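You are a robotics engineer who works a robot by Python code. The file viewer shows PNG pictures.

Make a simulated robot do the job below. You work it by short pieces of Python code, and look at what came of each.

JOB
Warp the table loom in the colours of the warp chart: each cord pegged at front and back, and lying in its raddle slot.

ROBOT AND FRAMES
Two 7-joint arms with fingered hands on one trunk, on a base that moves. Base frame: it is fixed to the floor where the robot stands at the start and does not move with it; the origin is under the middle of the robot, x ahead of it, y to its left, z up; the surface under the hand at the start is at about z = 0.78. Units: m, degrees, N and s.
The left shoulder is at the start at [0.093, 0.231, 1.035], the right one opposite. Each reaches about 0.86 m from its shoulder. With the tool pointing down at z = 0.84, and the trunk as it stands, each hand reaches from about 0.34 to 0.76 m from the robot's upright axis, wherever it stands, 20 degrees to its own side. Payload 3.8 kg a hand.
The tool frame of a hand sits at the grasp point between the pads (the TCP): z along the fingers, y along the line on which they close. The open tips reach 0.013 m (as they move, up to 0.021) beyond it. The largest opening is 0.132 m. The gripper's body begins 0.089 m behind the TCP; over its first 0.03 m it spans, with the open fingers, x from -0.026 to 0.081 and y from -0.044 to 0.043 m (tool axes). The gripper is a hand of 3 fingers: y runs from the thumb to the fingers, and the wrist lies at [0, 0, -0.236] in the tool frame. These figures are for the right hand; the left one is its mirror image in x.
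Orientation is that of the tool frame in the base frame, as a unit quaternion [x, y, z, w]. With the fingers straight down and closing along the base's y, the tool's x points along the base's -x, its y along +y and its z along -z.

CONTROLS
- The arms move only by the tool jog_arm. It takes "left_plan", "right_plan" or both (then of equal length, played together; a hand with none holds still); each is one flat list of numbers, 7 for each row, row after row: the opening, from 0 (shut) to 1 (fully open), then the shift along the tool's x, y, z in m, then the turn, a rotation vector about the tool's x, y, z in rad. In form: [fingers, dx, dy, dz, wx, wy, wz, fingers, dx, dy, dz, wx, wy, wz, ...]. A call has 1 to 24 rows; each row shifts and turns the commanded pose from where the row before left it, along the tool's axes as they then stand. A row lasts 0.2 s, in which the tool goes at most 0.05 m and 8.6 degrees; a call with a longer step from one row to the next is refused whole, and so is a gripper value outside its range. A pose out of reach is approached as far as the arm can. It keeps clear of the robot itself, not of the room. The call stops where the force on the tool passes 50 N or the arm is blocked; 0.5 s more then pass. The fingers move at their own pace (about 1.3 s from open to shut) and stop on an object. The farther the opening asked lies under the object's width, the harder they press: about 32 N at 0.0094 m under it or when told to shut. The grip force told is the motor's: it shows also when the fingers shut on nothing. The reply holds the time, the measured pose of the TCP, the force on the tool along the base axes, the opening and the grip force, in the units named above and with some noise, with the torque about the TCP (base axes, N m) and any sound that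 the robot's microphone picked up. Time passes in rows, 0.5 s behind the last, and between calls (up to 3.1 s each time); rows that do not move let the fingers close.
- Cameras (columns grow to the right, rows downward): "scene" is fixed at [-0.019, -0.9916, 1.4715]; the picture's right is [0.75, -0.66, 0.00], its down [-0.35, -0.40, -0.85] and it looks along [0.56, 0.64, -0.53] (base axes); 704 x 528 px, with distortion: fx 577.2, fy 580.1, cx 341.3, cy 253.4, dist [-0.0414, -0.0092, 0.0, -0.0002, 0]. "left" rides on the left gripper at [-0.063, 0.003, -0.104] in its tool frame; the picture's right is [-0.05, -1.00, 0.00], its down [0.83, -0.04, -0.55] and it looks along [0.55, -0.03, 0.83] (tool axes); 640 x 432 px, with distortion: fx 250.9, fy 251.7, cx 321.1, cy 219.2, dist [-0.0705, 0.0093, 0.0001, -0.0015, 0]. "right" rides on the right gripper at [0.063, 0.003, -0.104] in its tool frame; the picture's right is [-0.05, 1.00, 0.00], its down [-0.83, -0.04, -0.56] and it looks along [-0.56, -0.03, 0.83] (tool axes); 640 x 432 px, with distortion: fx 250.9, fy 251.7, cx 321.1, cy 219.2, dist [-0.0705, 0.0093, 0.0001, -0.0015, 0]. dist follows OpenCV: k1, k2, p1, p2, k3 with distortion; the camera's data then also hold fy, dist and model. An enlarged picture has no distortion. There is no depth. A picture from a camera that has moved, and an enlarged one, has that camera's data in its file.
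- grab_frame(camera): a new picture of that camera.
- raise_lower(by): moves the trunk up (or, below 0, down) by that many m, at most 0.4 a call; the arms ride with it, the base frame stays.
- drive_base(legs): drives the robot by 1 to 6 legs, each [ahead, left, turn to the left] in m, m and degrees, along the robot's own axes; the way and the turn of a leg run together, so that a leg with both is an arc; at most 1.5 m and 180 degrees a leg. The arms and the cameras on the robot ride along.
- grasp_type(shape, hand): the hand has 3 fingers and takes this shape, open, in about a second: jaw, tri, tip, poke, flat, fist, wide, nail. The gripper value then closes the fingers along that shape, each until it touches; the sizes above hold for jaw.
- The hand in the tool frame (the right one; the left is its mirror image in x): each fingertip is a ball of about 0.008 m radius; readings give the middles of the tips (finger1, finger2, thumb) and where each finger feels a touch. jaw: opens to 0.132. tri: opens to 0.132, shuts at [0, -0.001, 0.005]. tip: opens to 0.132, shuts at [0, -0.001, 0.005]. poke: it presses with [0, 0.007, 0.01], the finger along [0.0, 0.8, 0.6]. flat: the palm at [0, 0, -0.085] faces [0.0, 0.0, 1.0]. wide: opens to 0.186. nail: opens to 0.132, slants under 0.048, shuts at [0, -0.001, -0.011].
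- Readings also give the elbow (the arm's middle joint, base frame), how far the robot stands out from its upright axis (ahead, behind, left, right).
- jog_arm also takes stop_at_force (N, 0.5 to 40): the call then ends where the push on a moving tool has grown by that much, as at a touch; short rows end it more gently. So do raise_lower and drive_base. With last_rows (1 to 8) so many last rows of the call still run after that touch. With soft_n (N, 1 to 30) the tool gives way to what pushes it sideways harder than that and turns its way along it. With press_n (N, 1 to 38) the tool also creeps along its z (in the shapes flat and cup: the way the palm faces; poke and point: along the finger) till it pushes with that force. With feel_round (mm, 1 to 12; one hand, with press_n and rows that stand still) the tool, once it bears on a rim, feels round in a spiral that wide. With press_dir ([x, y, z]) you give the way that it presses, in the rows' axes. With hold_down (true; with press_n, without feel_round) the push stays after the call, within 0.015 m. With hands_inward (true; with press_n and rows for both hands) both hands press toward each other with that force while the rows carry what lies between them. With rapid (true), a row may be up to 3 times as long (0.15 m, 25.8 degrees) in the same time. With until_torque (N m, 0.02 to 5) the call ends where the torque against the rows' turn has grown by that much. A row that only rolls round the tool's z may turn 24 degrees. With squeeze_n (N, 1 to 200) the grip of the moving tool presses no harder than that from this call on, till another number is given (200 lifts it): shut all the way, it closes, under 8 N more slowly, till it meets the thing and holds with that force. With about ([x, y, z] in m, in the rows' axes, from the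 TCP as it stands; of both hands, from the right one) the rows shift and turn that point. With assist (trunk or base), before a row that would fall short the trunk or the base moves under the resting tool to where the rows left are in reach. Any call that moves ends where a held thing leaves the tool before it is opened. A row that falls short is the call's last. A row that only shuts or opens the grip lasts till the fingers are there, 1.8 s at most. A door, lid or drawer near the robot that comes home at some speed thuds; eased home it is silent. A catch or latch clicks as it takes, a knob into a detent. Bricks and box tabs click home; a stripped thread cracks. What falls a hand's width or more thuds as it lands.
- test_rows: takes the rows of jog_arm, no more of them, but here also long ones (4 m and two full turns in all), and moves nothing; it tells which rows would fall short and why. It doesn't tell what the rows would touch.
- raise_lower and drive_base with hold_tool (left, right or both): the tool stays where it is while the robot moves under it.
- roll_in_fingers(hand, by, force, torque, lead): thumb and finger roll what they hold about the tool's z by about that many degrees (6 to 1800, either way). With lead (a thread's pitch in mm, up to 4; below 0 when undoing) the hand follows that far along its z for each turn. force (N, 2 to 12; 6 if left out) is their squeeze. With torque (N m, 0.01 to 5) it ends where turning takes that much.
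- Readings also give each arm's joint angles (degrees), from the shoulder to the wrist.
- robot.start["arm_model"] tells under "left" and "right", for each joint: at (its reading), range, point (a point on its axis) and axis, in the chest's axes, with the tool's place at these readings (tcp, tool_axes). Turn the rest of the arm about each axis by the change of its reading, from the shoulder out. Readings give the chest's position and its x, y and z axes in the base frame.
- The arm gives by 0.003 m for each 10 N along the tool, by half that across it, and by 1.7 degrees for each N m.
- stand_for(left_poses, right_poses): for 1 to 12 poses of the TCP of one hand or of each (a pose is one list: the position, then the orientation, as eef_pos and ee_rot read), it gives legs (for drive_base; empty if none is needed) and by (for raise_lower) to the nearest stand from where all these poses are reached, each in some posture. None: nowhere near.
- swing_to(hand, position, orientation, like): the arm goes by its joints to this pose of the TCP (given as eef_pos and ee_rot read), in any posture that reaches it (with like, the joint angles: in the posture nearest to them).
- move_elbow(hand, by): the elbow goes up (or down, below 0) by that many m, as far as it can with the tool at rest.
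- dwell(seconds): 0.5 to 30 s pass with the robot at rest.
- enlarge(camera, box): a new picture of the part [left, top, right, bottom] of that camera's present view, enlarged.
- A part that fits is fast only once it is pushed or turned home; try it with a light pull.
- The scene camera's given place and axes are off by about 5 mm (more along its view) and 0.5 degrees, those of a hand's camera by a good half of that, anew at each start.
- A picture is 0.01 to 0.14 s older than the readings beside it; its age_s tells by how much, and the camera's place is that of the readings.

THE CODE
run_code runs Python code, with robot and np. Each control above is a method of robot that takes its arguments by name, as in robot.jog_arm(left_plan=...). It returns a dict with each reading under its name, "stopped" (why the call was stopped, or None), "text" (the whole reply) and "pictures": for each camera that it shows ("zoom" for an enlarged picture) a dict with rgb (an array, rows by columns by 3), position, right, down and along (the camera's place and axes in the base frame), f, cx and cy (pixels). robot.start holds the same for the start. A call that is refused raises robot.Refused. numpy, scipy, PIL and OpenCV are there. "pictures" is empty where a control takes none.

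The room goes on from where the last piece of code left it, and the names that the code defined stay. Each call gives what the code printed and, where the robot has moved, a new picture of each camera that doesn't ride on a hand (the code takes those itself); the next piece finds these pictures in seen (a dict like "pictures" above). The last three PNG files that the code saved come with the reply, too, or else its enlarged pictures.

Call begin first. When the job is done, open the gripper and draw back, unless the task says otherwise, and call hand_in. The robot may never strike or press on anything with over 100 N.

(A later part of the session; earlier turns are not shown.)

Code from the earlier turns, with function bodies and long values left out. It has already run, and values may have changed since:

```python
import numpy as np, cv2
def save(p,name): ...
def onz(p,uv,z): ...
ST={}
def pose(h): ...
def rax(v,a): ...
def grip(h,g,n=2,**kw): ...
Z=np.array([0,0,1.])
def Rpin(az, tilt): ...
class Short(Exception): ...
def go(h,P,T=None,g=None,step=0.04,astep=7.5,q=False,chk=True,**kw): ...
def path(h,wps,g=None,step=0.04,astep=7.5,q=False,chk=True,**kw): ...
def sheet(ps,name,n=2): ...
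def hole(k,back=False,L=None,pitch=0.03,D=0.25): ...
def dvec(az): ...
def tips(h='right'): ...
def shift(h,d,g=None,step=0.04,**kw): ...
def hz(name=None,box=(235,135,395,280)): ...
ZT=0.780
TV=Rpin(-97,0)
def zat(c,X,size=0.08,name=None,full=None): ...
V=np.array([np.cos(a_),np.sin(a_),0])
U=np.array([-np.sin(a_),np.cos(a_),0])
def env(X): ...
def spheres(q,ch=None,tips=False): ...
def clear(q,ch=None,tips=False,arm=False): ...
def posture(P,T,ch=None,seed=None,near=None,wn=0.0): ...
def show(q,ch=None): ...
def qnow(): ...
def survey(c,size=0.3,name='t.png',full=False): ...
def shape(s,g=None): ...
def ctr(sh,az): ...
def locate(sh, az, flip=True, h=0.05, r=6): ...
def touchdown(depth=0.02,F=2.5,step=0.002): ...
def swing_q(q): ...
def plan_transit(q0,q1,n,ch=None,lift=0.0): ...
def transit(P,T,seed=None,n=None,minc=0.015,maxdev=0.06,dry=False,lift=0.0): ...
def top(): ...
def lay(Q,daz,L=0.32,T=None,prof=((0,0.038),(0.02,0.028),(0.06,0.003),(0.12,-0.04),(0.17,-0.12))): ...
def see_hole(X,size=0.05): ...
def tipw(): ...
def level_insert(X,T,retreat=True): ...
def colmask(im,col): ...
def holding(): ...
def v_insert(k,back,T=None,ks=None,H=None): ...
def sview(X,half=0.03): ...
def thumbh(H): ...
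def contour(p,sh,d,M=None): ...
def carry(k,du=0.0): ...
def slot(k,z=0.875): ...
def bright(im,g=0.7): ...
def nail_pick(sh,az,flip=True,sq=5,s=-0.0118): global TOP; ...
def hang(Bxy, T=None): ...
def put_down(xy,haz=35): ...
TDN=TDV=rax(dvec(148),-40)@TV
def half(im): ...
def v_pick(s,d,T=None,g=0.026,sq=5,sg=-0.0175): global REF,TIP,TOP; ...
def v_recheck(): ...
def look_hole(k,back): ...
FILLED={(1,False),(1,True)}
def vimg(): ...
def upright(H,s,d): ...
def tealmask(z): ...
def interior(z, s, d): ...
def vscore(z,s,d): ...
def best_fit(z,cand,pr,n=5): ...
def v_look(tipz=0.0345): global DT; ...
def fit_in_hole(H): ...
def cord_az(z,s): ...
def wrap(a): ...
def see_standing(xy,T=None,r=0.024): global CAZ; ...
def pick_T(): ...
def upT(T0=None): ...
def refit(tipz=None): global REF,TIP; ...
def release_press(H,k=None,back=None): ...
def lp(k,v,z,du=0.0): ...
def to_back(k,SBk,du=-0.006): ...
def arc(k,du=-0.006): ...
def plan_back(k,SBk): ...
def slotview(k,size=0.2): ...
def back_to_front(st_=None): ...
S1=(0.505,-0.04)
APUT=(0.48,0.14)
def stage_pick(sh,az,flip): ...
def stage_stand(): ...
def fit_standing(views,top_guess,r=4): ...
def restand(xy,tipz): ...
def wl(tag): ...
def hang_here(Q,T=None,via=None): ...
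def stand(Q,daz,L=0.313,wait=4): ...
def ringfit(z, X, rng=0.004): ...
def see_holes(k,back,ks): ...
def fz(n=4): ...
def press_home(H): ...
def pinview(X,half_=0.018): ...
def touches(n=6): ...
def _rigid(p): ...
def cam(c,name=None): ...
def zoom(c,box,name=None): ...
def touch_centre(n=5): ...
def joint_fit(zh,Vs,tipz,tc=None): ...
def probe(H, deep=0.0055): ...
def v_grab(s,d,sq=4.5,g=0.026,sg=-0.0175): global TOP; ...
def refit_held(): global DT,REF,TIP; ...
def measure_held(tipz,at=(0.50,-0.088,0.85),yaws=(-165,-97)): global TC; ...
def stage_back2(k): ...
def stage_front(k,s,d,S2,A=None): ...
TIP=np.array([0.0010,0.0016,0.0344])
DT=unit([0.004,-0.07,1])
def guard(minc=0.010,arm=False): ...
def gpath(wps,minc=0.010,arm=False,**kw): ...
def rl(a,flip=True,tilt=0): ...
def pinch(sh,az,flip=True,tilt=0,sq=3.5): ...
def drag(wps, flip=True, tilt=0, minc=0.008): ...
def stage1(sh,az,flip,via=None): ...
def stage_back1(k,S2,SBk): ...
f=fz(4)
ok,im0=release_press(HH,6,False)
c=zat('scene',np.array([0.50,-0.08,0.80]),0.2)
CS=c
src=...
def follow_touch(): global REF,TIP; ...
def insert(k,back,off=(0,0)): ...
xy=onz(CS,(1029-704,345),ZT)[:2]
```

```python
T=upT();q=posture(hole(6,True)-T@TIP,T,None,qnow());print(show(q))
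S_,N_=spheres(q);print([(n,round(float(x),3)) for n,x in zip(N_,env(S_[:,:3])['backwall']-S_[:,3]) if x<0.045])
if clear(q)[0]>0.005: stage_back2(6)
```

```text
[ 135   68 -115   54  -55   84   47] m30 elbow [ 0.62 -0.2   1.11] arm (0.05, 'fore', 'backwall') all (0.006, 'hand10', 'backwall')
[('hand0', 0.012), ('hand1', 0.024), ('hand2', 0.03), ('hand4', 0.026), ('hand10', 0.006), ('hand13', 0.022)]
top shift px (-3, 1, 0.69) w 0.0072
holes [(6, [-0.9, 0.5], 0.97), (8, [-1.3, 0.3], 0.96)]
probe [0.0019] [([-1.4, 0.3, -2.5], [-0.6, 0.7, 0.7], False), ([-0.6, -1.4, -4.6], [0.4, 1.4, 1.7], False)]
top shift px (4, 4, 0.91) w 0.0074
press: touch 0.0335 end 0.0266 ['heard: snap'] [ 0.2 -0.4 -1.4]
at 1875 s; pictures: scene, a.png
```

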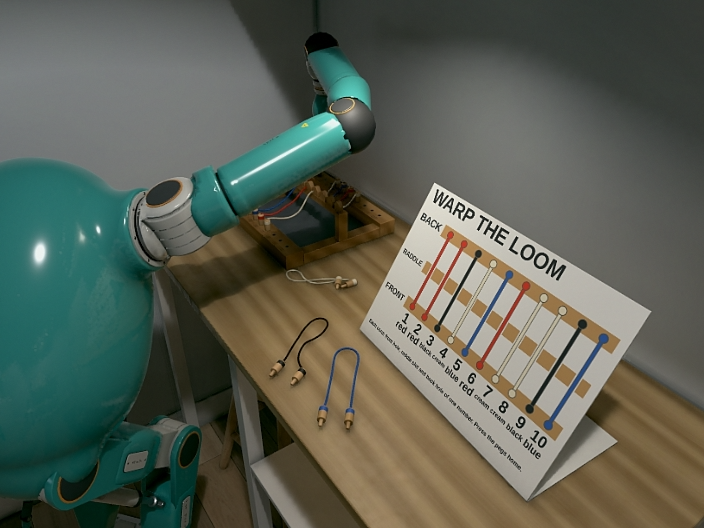

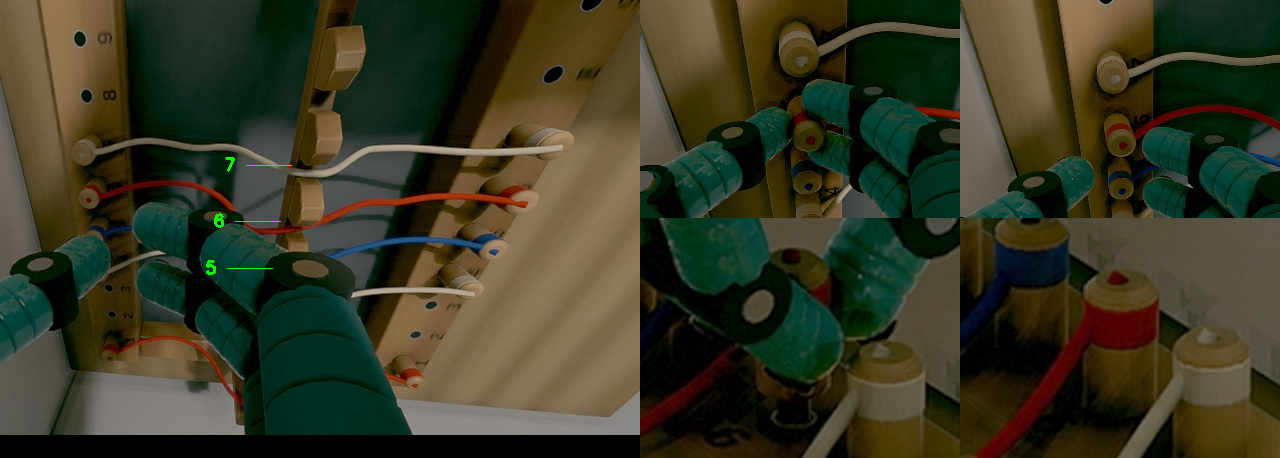

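```python
back_to_front()
shape('tip',0.9)
transit([0.57,-0.24,0.93],Rpin(-90,20))
z=survey([0.57,-0.25],0.24,full=True)
```

```text
base [0.0954, -0.0387, 25.0] chest z 1.011
base [0.042, -0.0408, 7.4] chest z 1.0111
at 1888 s; pictures: scene, t.png
```

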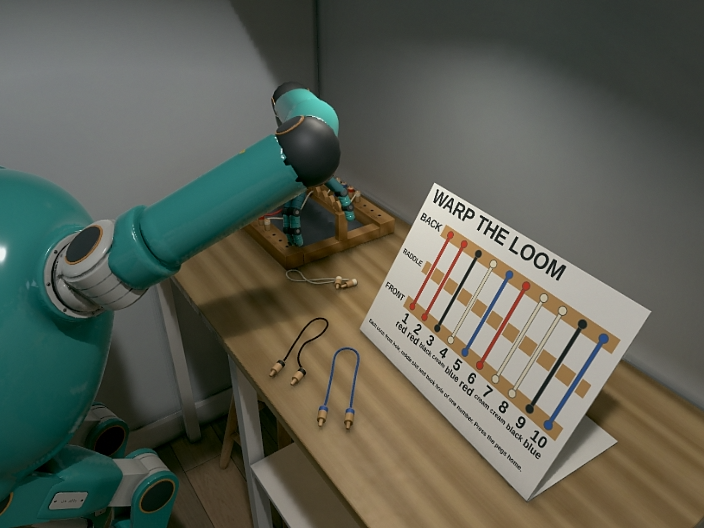

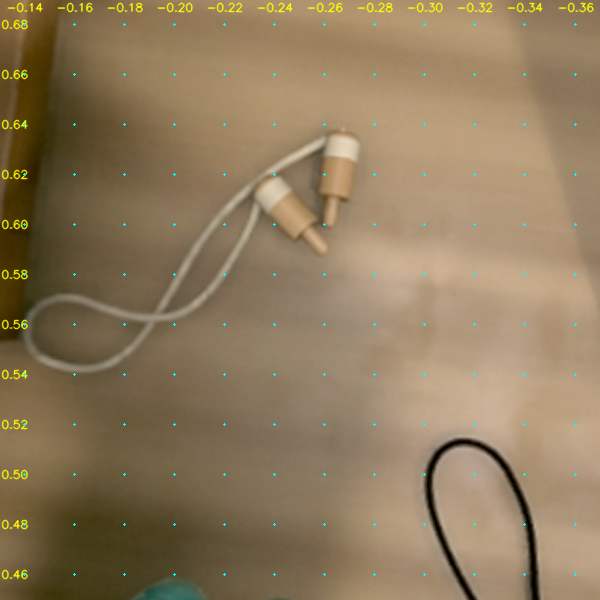

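```python
src='''
def nudge(pts,T,h=0.0015,minc=0.008):
    shape('tip');grip('right',0.02,squeeze_n=4)
    P=np.array([*pts[0],ZT+0.045])
    if np.linalg.norm(pose('right')[0]-P)>0.06: transit(P+Z*0.03,T)
    go('right',P,T,q=True,step=0.02);guard(minc,True)
    go('right',P-Z*0.018,T,q=True,step=0.008,stop_at_force=4);touchdown(0.02);z0=pose('right')[0][2];print('touch z',z0-ZT,(tips()[:,2]-ZT).round(4))
    shift('right',[0,0,h]);p=pose('right')[0]
    path('right',[(np.array([*w,p[2]]),T) for w in pts[1:]],step=0.006,q=True,chk=False,stop_at_force=8);guard(minc,True)
    shift('right',[0,0,0.04],step=0.012)
'''
exec(src);open('lib32.py','w').write(src)
nudge([(0.574,-0.295),(0.578,-0.268),(0.59,-0.25),(0.595,-0.232)],Rpin(-90,0))
grip('right',0.9);go('right',[0.59,-0.26,0.90],Rpin(-90,15),q=True)
z=survey([0.59,-0.23],0.2,full=True)
```

```text
touch z 0.013699999999999934 [0.0081 0.0085 0.0098]
at 1907 s; pictures: scene, t.png
```

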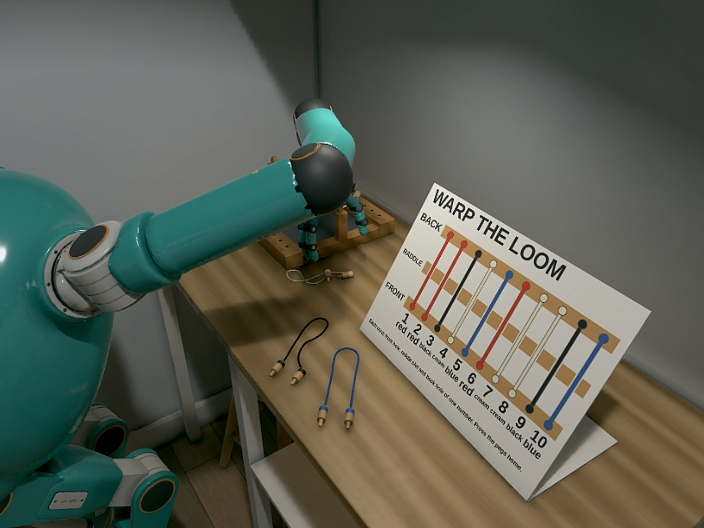

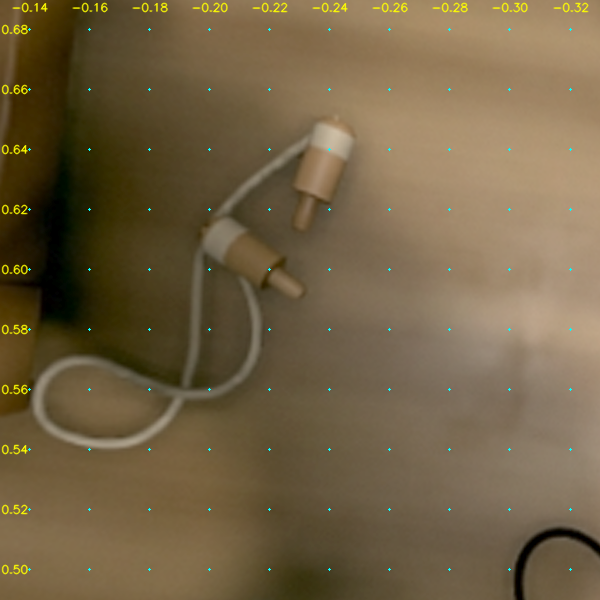

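```python
shape('tip',0.3);sh,az,sc,im=locate([0.625,-0.234],163,flip=True);save(im,'a.png')
if sc<0.6: raise Short('fit')
pinch(sh-dvec(az)*0.003,az,sq=3)
drag([(0.63,-0.27,175),(0.58,-0.285,175),(0.52,-0.25,145),(0.475,-0.18,115),(0.46,-0.10,98)])
grip('right',0.2);shift('right',[0,0,0.04],step=0.015);grip('right',0.9)
go('right',[0.51,-0.17,0.92],Rpin(-90,15),q=True)
z=survey([0.53,-0.18],0.28,full=True)
```

```text
peg [ 0.625  -0.2319] 159.3 0.96
pinch p [ 0.6386 -0.2363  0.7969] F [0.3, -1.0, 1.8] w 0.0071 gf 3.8 tipz [0.012  0.0107 0.0135] touch [[0.0086, 0.0079, 0.007], [-0.0113, 0.0055, 0.0066], [-0.001, -0.0075, 0.0069]] 
dragged p [ 0.4599 -0.0987  0.7965] F [0.0, -1.1, 3.9] w 0.0069 gf 2.8 tipz [0.0106 0.0102 0.0128] touch [[0.0075, 0.0076, 0.0074], [-0.01, 0.0048, 0.0074], [-0.0021, -0.0061, 0.006]]
at 1940 s; pictures: scene, a.png, t.png
```

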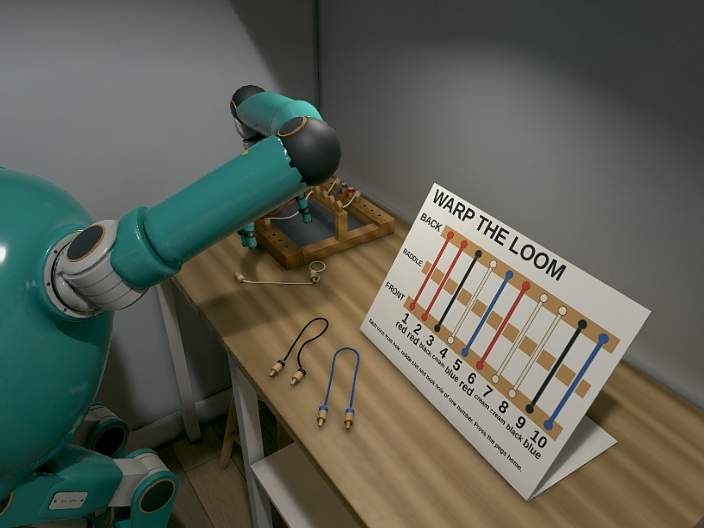

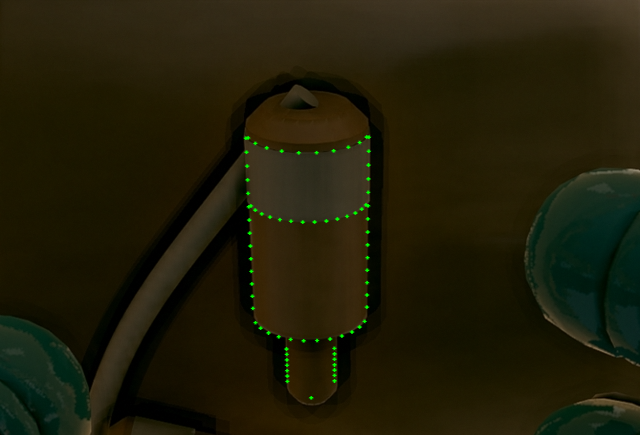

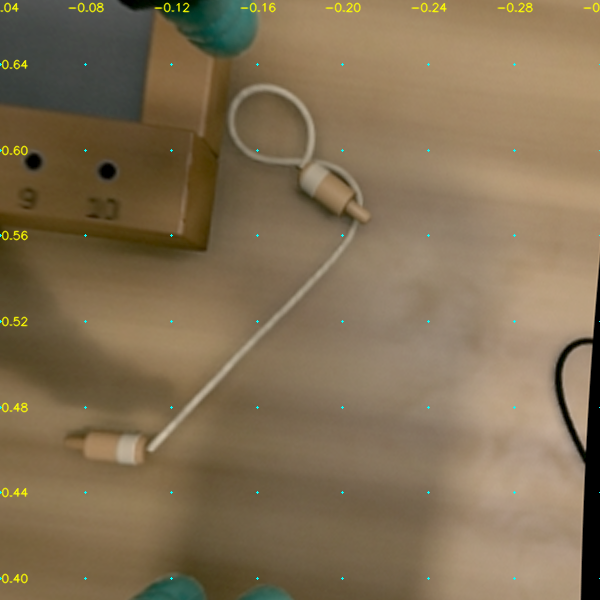

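```python
src='''
def stage1(sh,az,flip,via=None,at=None):
    at=S1 if at is None else at
    if posture(np.array([at[0],at[1],1.15]),TDN) is None: raise Short('hang pose unreachable')
    shape('nail',0.3);sh,az,sc,im=locate(sh,az,flip=flip,h=0.04)
    if sc<0.55: save(im,'a.png');raise Short('poor peg fit')
    im=nail_pick(sh,az,flip=flip,sq=3);wl('picked')
    hang_here(at,via=via)
    c=cam('scene');globals()['HANG']=zat('scene',np.array([at[0],at[1],0.97]),0.42)['rgb']
    stand(S1,95,wait=6);put_down(APUT,-97)
    s,d,sc,im2=see_standing(S1,r=0.03)
    sheet([bright(HANG),np.hstack([np.vstack([im,im*0]),im2])],'a.png')
    if sc<0.7 or d[2]>-0.995: raise Short('not standing')
    return s,d
'''
exec(src);open('lib33.py','w').write(src)
s,d=stage1([0.462,-0.081],88,True,via=(0.50,-0.15),at=(0.505,-0.12))
```

```text
peg [ 0.4614 -0.0828] 84.2 0.99
nail [0.2 0.1 3.7] [0.008  0.0085 0.0092] w 0.0111 3.4 None
picked t 1956.3 w 0.0111 gf 3.4 tips z [-0.0104, -0.0113, -0.0114]
up t 1958.1 w 0.0111 gf 2.4 tips z [-0.0104, -0.0111, -0.0114]
tilted t 1960.3 w 0.0109 gf 3.1 tips z [-0.011, -0.0111, -0.0109]
hanging t 1964.6 w 0.0108 gf 3.5 tips z [-0.0115, -0.0111, -0.0116]
stood t 1982.8 w 0.0103 gf 2.9 tips z [-0.0111, -0.0111, -0.0127]
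standing [ 0.504  -0.0423  0.792 ] [-0.005  0.005 -1.   ] 0.97 cord az 84.0
at 1999 s; pictures: scene, a.png
```

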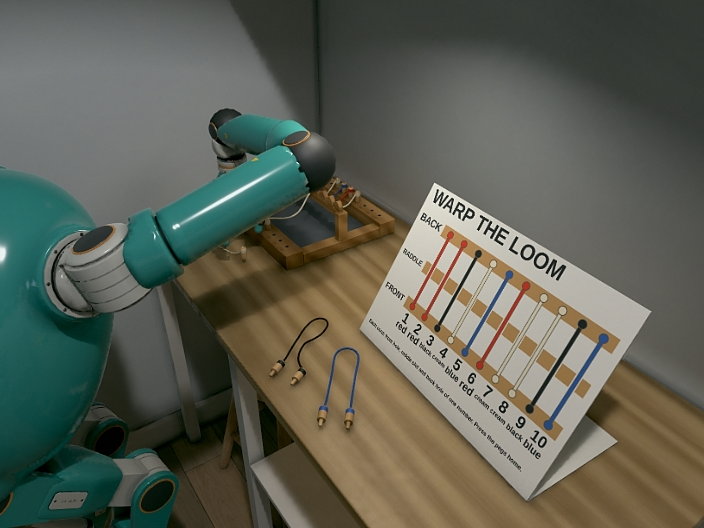

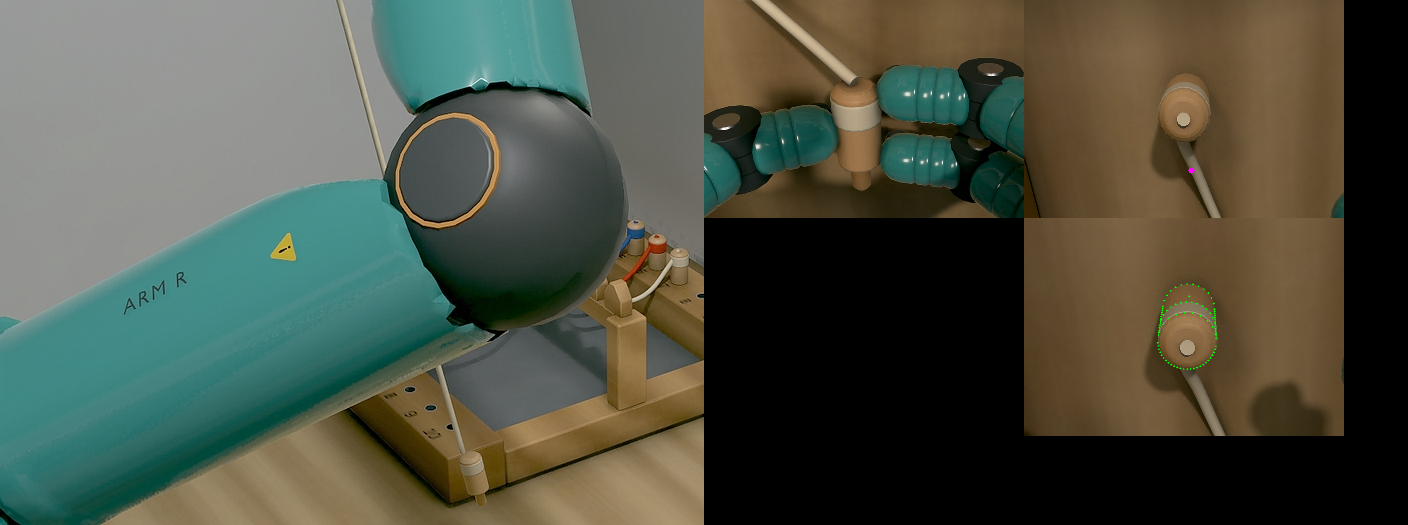

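```python
S2=(0.475,-0.165)
print(show(posture(np.array([S2[0],S2[1],1.16]),TDV)))
stage_front(8,s,d,S2)
c=zat('scene',np.array([0.49,-0.14,0.80]),0.2);CS=c;save(bright(c['rgb']),'c.png')
```

```text
[142  95 -51 113 -55  88  81] m27 elbow [ 0.33 -0.51  1.15] arm (0.113, 'fore', 'shelf') all (0.097, 'hand0', 'shelf')
V 0.97 tz 0.0335 w [0.0079, 0.0079, 0.0079, 0.0079] gf 4.4
joint d [-0.042 -0.019  0.999] tip [-0.0003  0.0033  0.0311] offs [2.4 0.9 0.5 0. ]
  refit d [-0.05  -0.035  0.998] tip [-0.0014  0.0027  0.0325] grip [0.1 3.8 3. ] touch [-0.1  3.6] offs [ 1.5 -0.2  0.6 -0.7]
stood t 2051.6 w 0.0078 gf 4.4 tips z [0.0051, 0.0052, 0.0029]
top shift px (1, -1, 0.95) w 0.0078
holes [(8, [-0.6, -0.6], 0.96), (9, [-0.8, -0.9], 0.96)]
holes [(9, [-0.4, -0.6], 0.96), (10, [-0.5, -0.9], 0.95)]
rest [ 0.3 -0.5  6.1]
probe [0.0032] [([-1.7, 0.9, -2.1], [1.2, 0.0, 1.3], False), ([-0.3, 2.2, -5.6], [0.6, 0.3, 1.3], False)]
top shift px (0, 9, 0.86) w 0.0078
Traceback (most recent call last):
  File "code175", line 3, in <module>
    stage_front(8,s,d,S2)
    ~~~~~~~~~~~^^^^^^^^^^
Short: check the insertion
at 2064 s; pictures: scene, v.png, a.png
```

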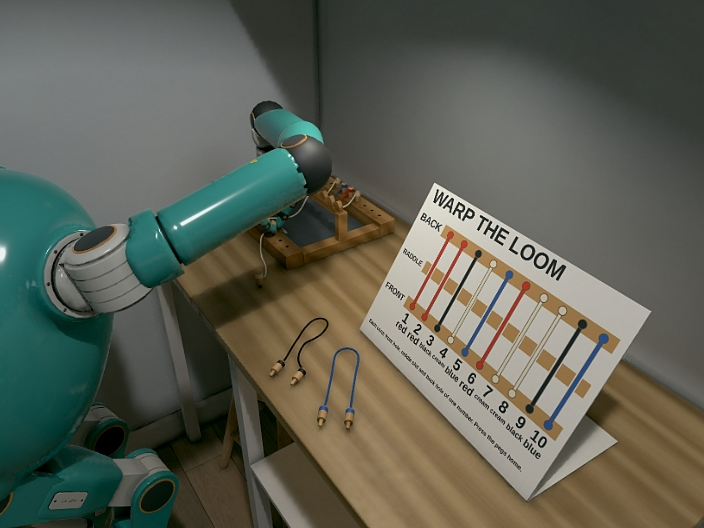

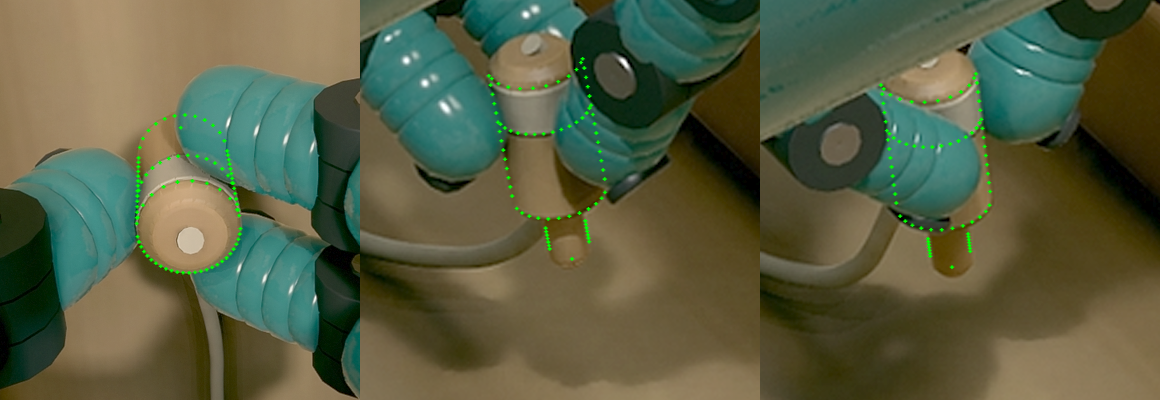

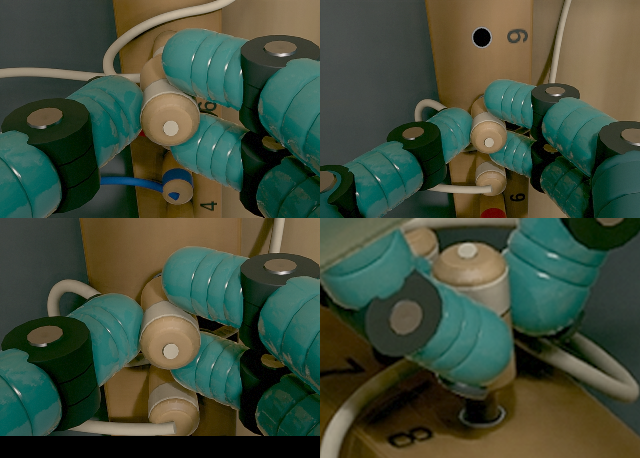

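```python
shift('right',[0,0,-0.0015],step=0.001,stop_at_force=2.5);f=fz(4);print(f,(tipw()-HH)*1000,v_recheck()[0])
save(pinview(HH,0.018),'a.png')
```

```text
top shift px (0, 11, 0.85) w 0.0078
[-0.1  0.4  1.7] [-0.3796  2.1767 -5.869 ] (0, 11, 0.85)
at 2066 s; pictures: scene, a.png
```

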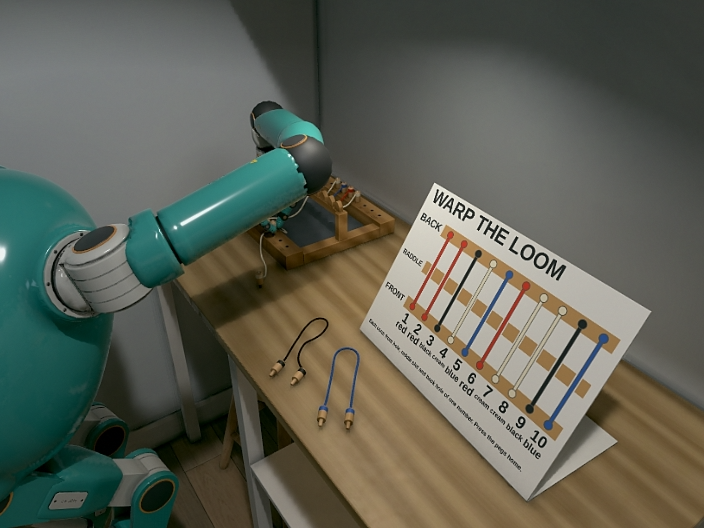

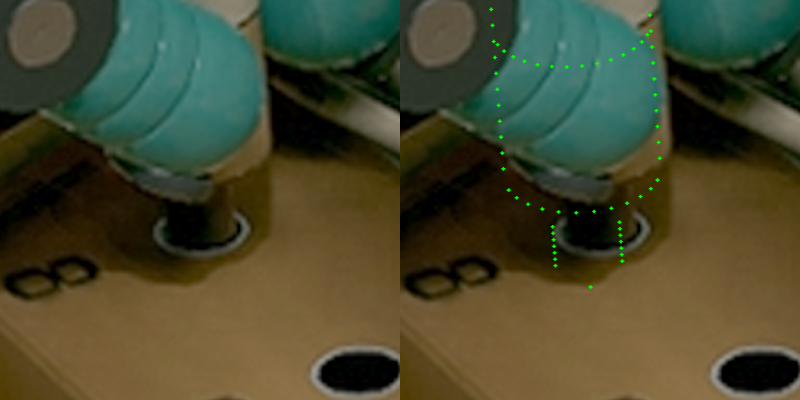

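```python
H=see_holes(8,False,[9,10]);tc=touch_centre();p,R=pose('right');gp=p+R@np.r_[tc,0.0047]
print('grip point - hole',((gp-H)*1000).round(1),tc)
e=(H-gp)*[1,1,0];shift('right',e,step=0.001);f0=fz(3)
r=shift('right',[0,0,-0.0025],step=0.001,stop_at_force=3);f=fz(4);print(f0,f,r['stopped'],v_recheck()[0]);HH=H
save(pinview(HH,0.018),'a.png')
```

```text
holes [(9, [-0.9, 0.6], 0.96), (10, [-1.1, 0.5], 0.96)]
grip point - hole [ 0.2  0.5 21.9] [0.0001 0.0037]
top shift px (1, 25, 0.71) w 0.0078
[-0.3 -0.2  1.9] [-0.5 -0.6  1.8] None (1, 25, 0.71)
at 2070 s; pictures: scene, a.png
```

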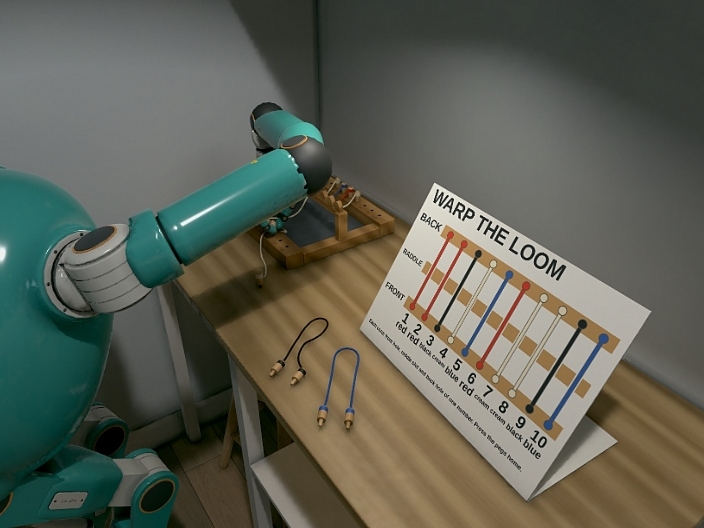

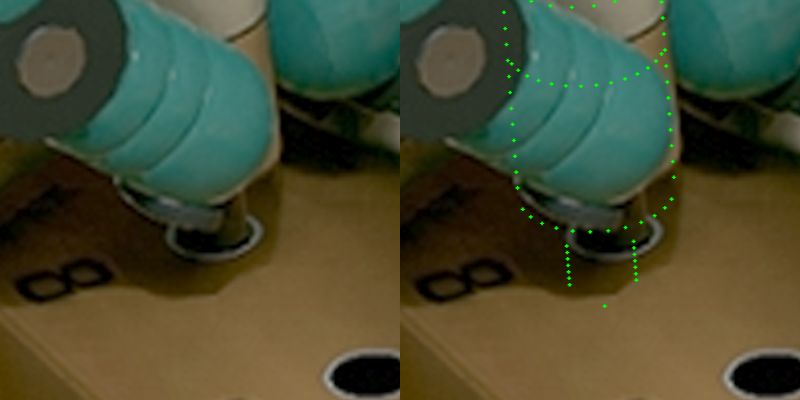

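```python
REF=(REF[0],REF[1],hz(box=(262,150,372,260))['rgb'])
grip('right',0.03,squeeze_n=7.5);print(ST['right_width'],ST['right_grip_force'])
r=shift('right',[0,0,-0.0025],step=0.001,stop_at_force=4);f=fz(4);print(f,r['stopped'],v_recheck()[0],ST['right_grip_force'])
sheet([pinview(HH,0.022),bright(vimg()['rgb'])],'a.png')
```

```text
0.0055 7.4
top shift px (1, 0, 0.94) w 0.0056
[0.7 1.1 3.2] None (1, 0, 0.94) 6.9
at 2073 s; pictures: scene, a.png
```

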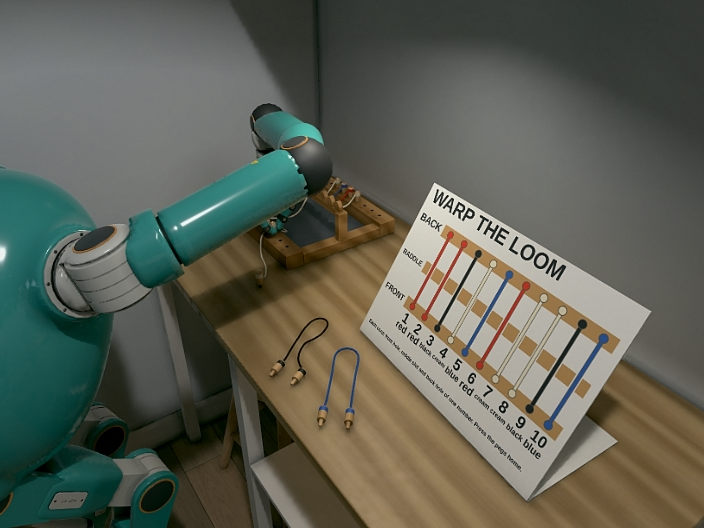

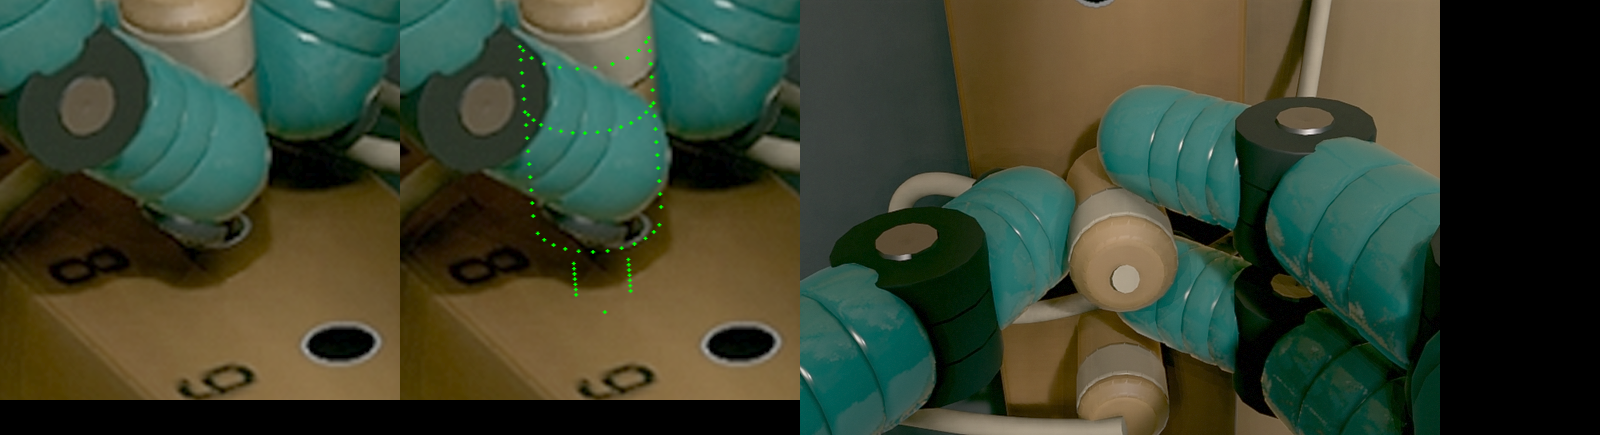

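```python
ok,im0=release_press(HH,8,False);print(ok);shift('right',[0,0,0.03])
c=zat('scene',np.array([0.50,-0.13,0.80]),0.2);CS=c;sheet([im0,bright(c['rgb'])],'a.png')
```

```text
press: touch 0.0314 end 0.0264 ['heard: snap'] [-0.1 -0.7  0.5]
True
at 2086 s; pictures: scene, a.png
```

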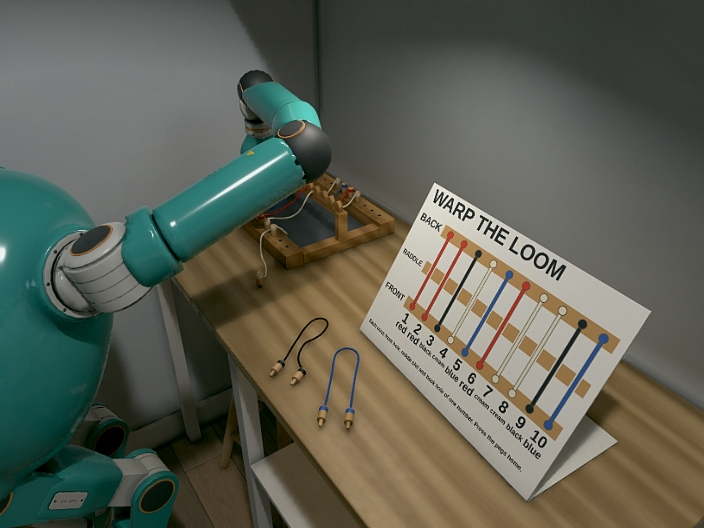

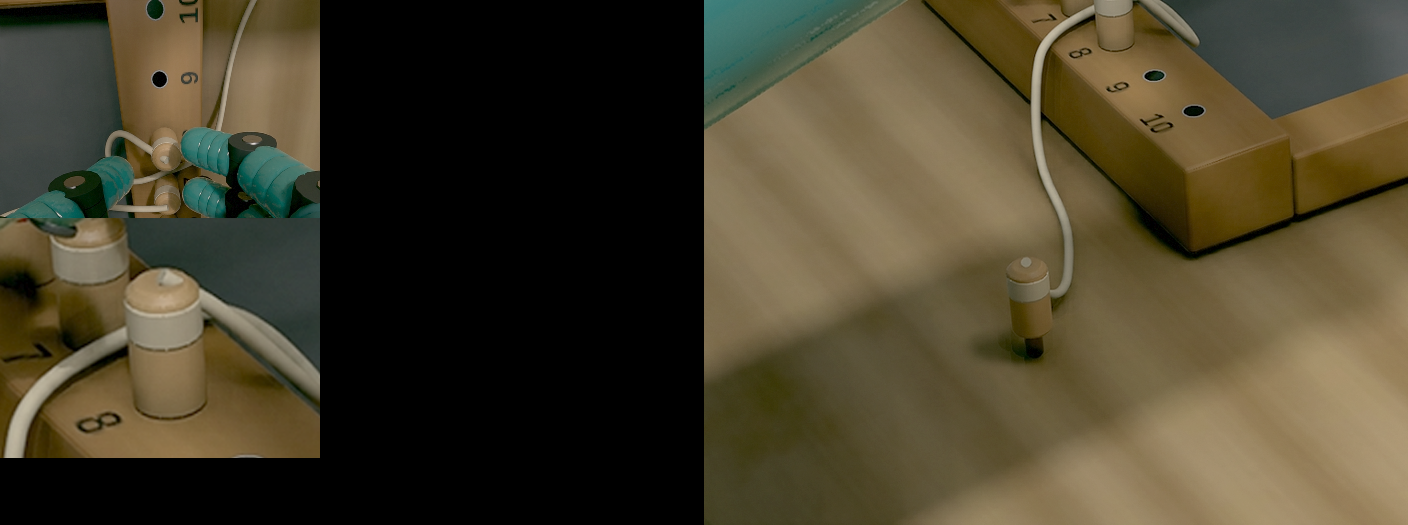

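```python
xy=onz(CS,(1034-704,354),ZT)[:2];print(xy)
plan_back(8,(0.105,-0.04,26))
stage_back1(8,xy,(0.105,-0.04,26))
```

```text
[ 0.4779 -0.1459]
   [150  57 -84 106 -78  94  95] m19 elbow [ 0.44 -0.33  1.19] arm (0.13, 'fore', 'shelf') all (0.123, 'hand0', 'shelf')
   [154  83 -82 130 -69 103 114] m12 elbow [ 0.54 -0.32  1.18] arm (0.115, 'fore', 'shelf') all (0.115, 'fore', 'shelf')
   [158  85 -89 117 -81 105  95] m9 elbow [ 0.53 -0.33  1.18] arm (0.07, 'fore', 'shelf') all (0.057, 'hand0', 'shelf')
   [159  82 -89 117 -80 104  97] m10 elbow [ 0.54 -0.33  1.19] arm (0.069, 'fore', 'shelf') all (0.057, 'hand0', 'shelf')
   [155  82 -92 103 -91  99  81] m14 elbow [ 0.55 -0.33  1.18] arm (0.065, 'fore', 'shelf') all (0.05, 'hand0', 'shelf')
   [147  76 -99  77 -82  91  62] m22 elbow [ 0.57 -0.29  1.16] arm (0.098, 'fore', 'shelf') all (0.037, 'hand10', 'backwall')
   [ 142   68 -110   59  -63   90   49] m25 elbow [ 0.59 -0.25  1.14] arm (0.077, 'fore', 'backwall') all (0.017, 'hand10', 'backwall')
   [ 135   69 -110   64  -64   82   50] m33 elbow [ 0.6  -0.26  1.12] arm (0.074, 'fore', 'backwall') all (0.015, 'hand10', 'backwall')
standing [ 0.4782 -0.1456  0.792 ] [-0.002  0.002 -1.   ] 0.97 cord az 44.0
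V 0.99 tz 0.0344 w [0.0083, 0.0083, 0.0083, 0.0081] gf 4.6
joint d [ 0.052 -0.147  0.988] tip [ 0.0018 -0.0001  0.0333] offs [ 0.9  1.7 -0.3 -0.3]
  refit d [ 0.041 -0.137  0.99 ] tip [0.0009 0.0003 0.0341] grip [-0.3  4.3  4.9] touch [-0.7  4.7] offs [ 0.4  1.4  0.1 -0.9]
base [0.0899, -0.0415, 26.3] chest z 1.0111
base [0.1041, -0.0387, 26.4] chest z 1.0118
[151  83 -78 117 -82 109  97] m6 elbow [ 0.55 -0.33  1.17] arm (0.07, 'fore', 'shelf') all (0.056, 'hand0', 'shelf')
[128  71 -83  60 -78 100  52] m15 elbow [ 0.6  -0.26  1.1 ] arm (0.074, 'fore', 'backwall') all (0.016, 'hand10', 'backwall')
top shift px (-2, 2, 0.85) w 0.007
at 2133 s; pictures: scene, v.png, b.png
```

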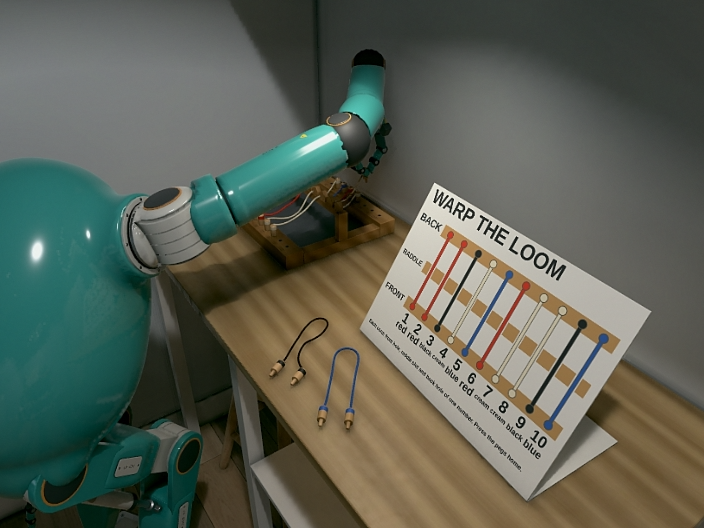

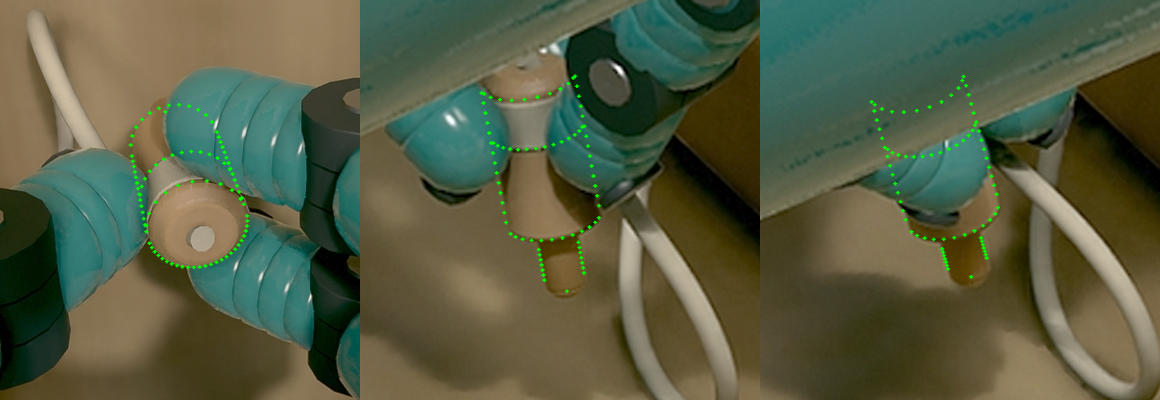

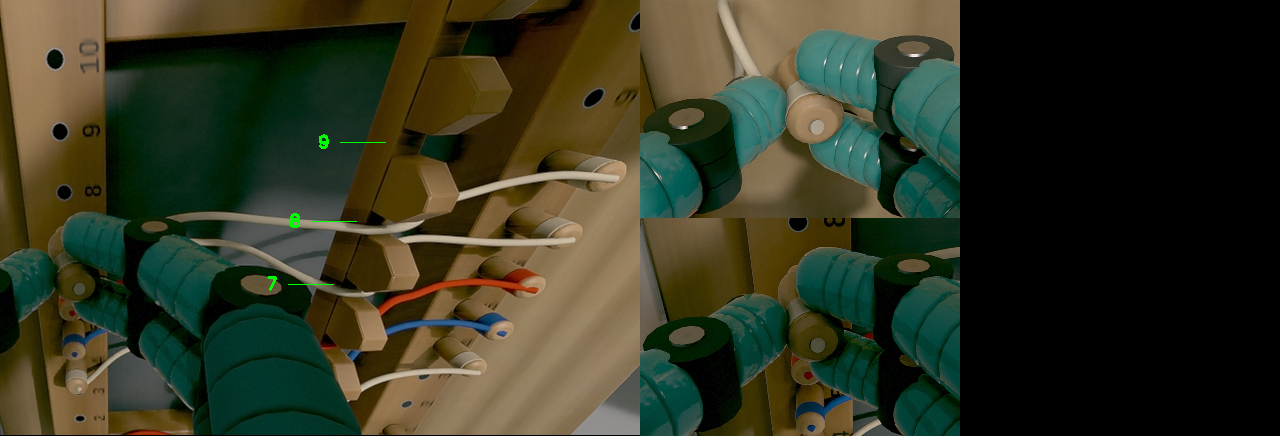

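```python
src='''
CAP=[9.0]
def upT(T0=None):
    T0=TV if T0 is None else T0;d=T0@DT;ax=np.cross(d,-Z)
    return T0 if np.linalg.norm(ax)<1e-4 else rax(ax,min(CAP[0],0.85*np.degrees(np.arcsin(np.linalg.norm(ax)))))@T0
def firm_push(dz=0.002):
    global REF
    REF=(REF[0],REF[1],hz(box=(262,150,372,260))['rgb'])
    grip('right',0.03,squeeze_n=7.5)
    r=shift('right',[0,0,-dz],step=0.001,stop_at_force=4);f=fz(4);print('firm',f,r['stopped'],v_recheck()[0])
def finish_back(k,H,ims):
    ok,im0=release_press(H,k,True)
    go('right',lp(k,0.2,0.96,-0.02),rax(U,-10)@TV,step=0.02,q=True)
    sheet([slotview(k,0.3),np.hstack([ims[1],im0])],'a.png')
    if not ok: raise Short('no snap')
def stage_back2(k):
    CAP[0]=4.8
    try: follow_touch();H,ok,ims=insert(k,True)
    finally: CAP[0]=9.0
    globals()['IMS']=ims
    if not ok: sheet(ims+[pinview(H)],'a.png');raise Short('check the insertion')
    finish_back(k,H,ims)
'''
exec(src);open('lib34.py','w').write(src)
stage_back2(8)
```

```text
top shift px (-2, 2, 0.84) w 0.007
holes [(8, [-1.0, -0.4], 0.96), (9, [-1.2, -0.8], 0.95)]
holes [(9, [-1.3, -0.7], 0.97), (10, [-1.5, -0.9], 0.95)]
rest [-0.1  0.7  3.1]
probe [0.0024] [([-0.9, 0.4, -1.5], [-1.1, -1.0, 0.5], False), ([0.1, 1.0, -4.3], [-0.1, 1.0, 3.1], False)]
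top shift px (5, 5, 0.92) w 0.0066
Traceback (most recent call last):
  File "code181", line 25, in <module>
    stage_back2(8)
    ~~~~~~~~~~~^^^
Short: check the insertion
at 2144 s; pictures: scene, a.png
```

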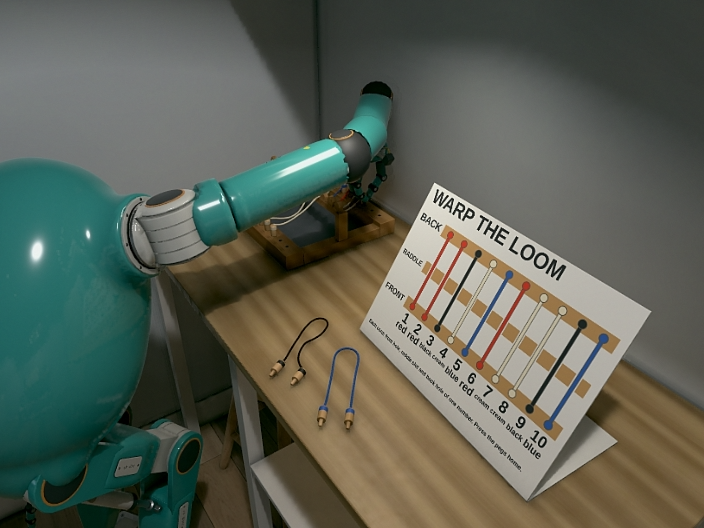

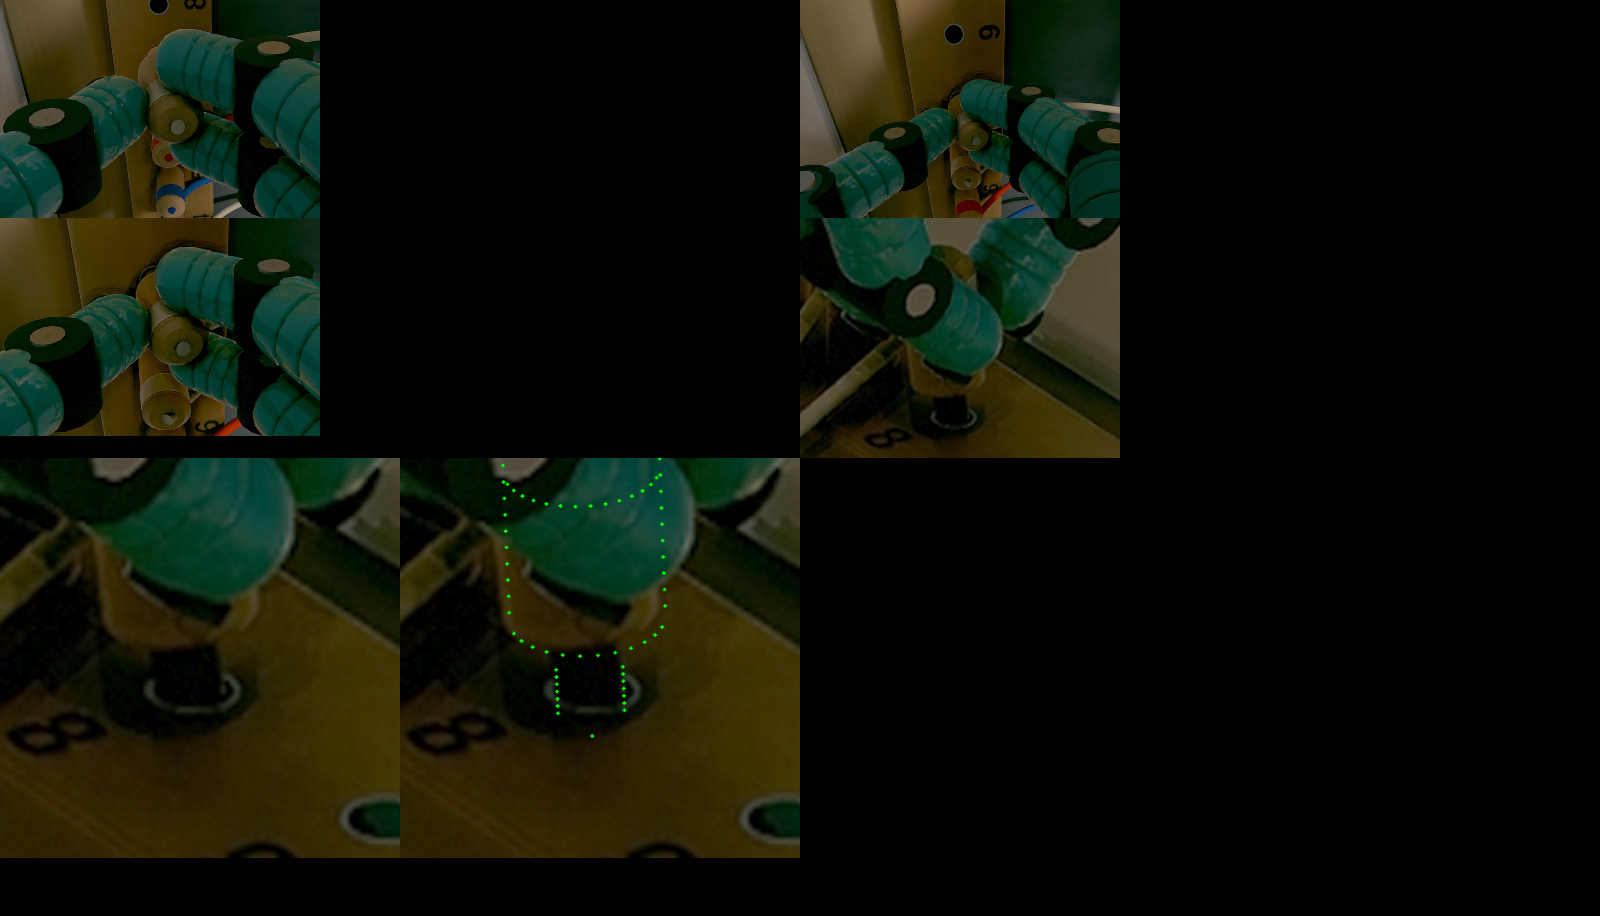

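```python
shift('right',V*0.001,step=0.001);firm_push(0.0018)
pv=pinview(HH)
o=v_recheck()[0]
if max(abs(o[0]),abs(o[1]))<=6: finish_back(8,HH,IMS)
save(pv,'c.png')
```

```text
top shift px (3, 4, 0.95) w 0.0069
firm [ 0.5 -0.7  3.1] None (3, 4, 0.95)
top shift px (3, 3, 0.95) w 0.0069
press: touch 0.0348 end 0.0259 ['heard: snap'] [ 0.4 -0.3 -0.1]
at 2161 s; pictures: scene, a.png, c.png
```

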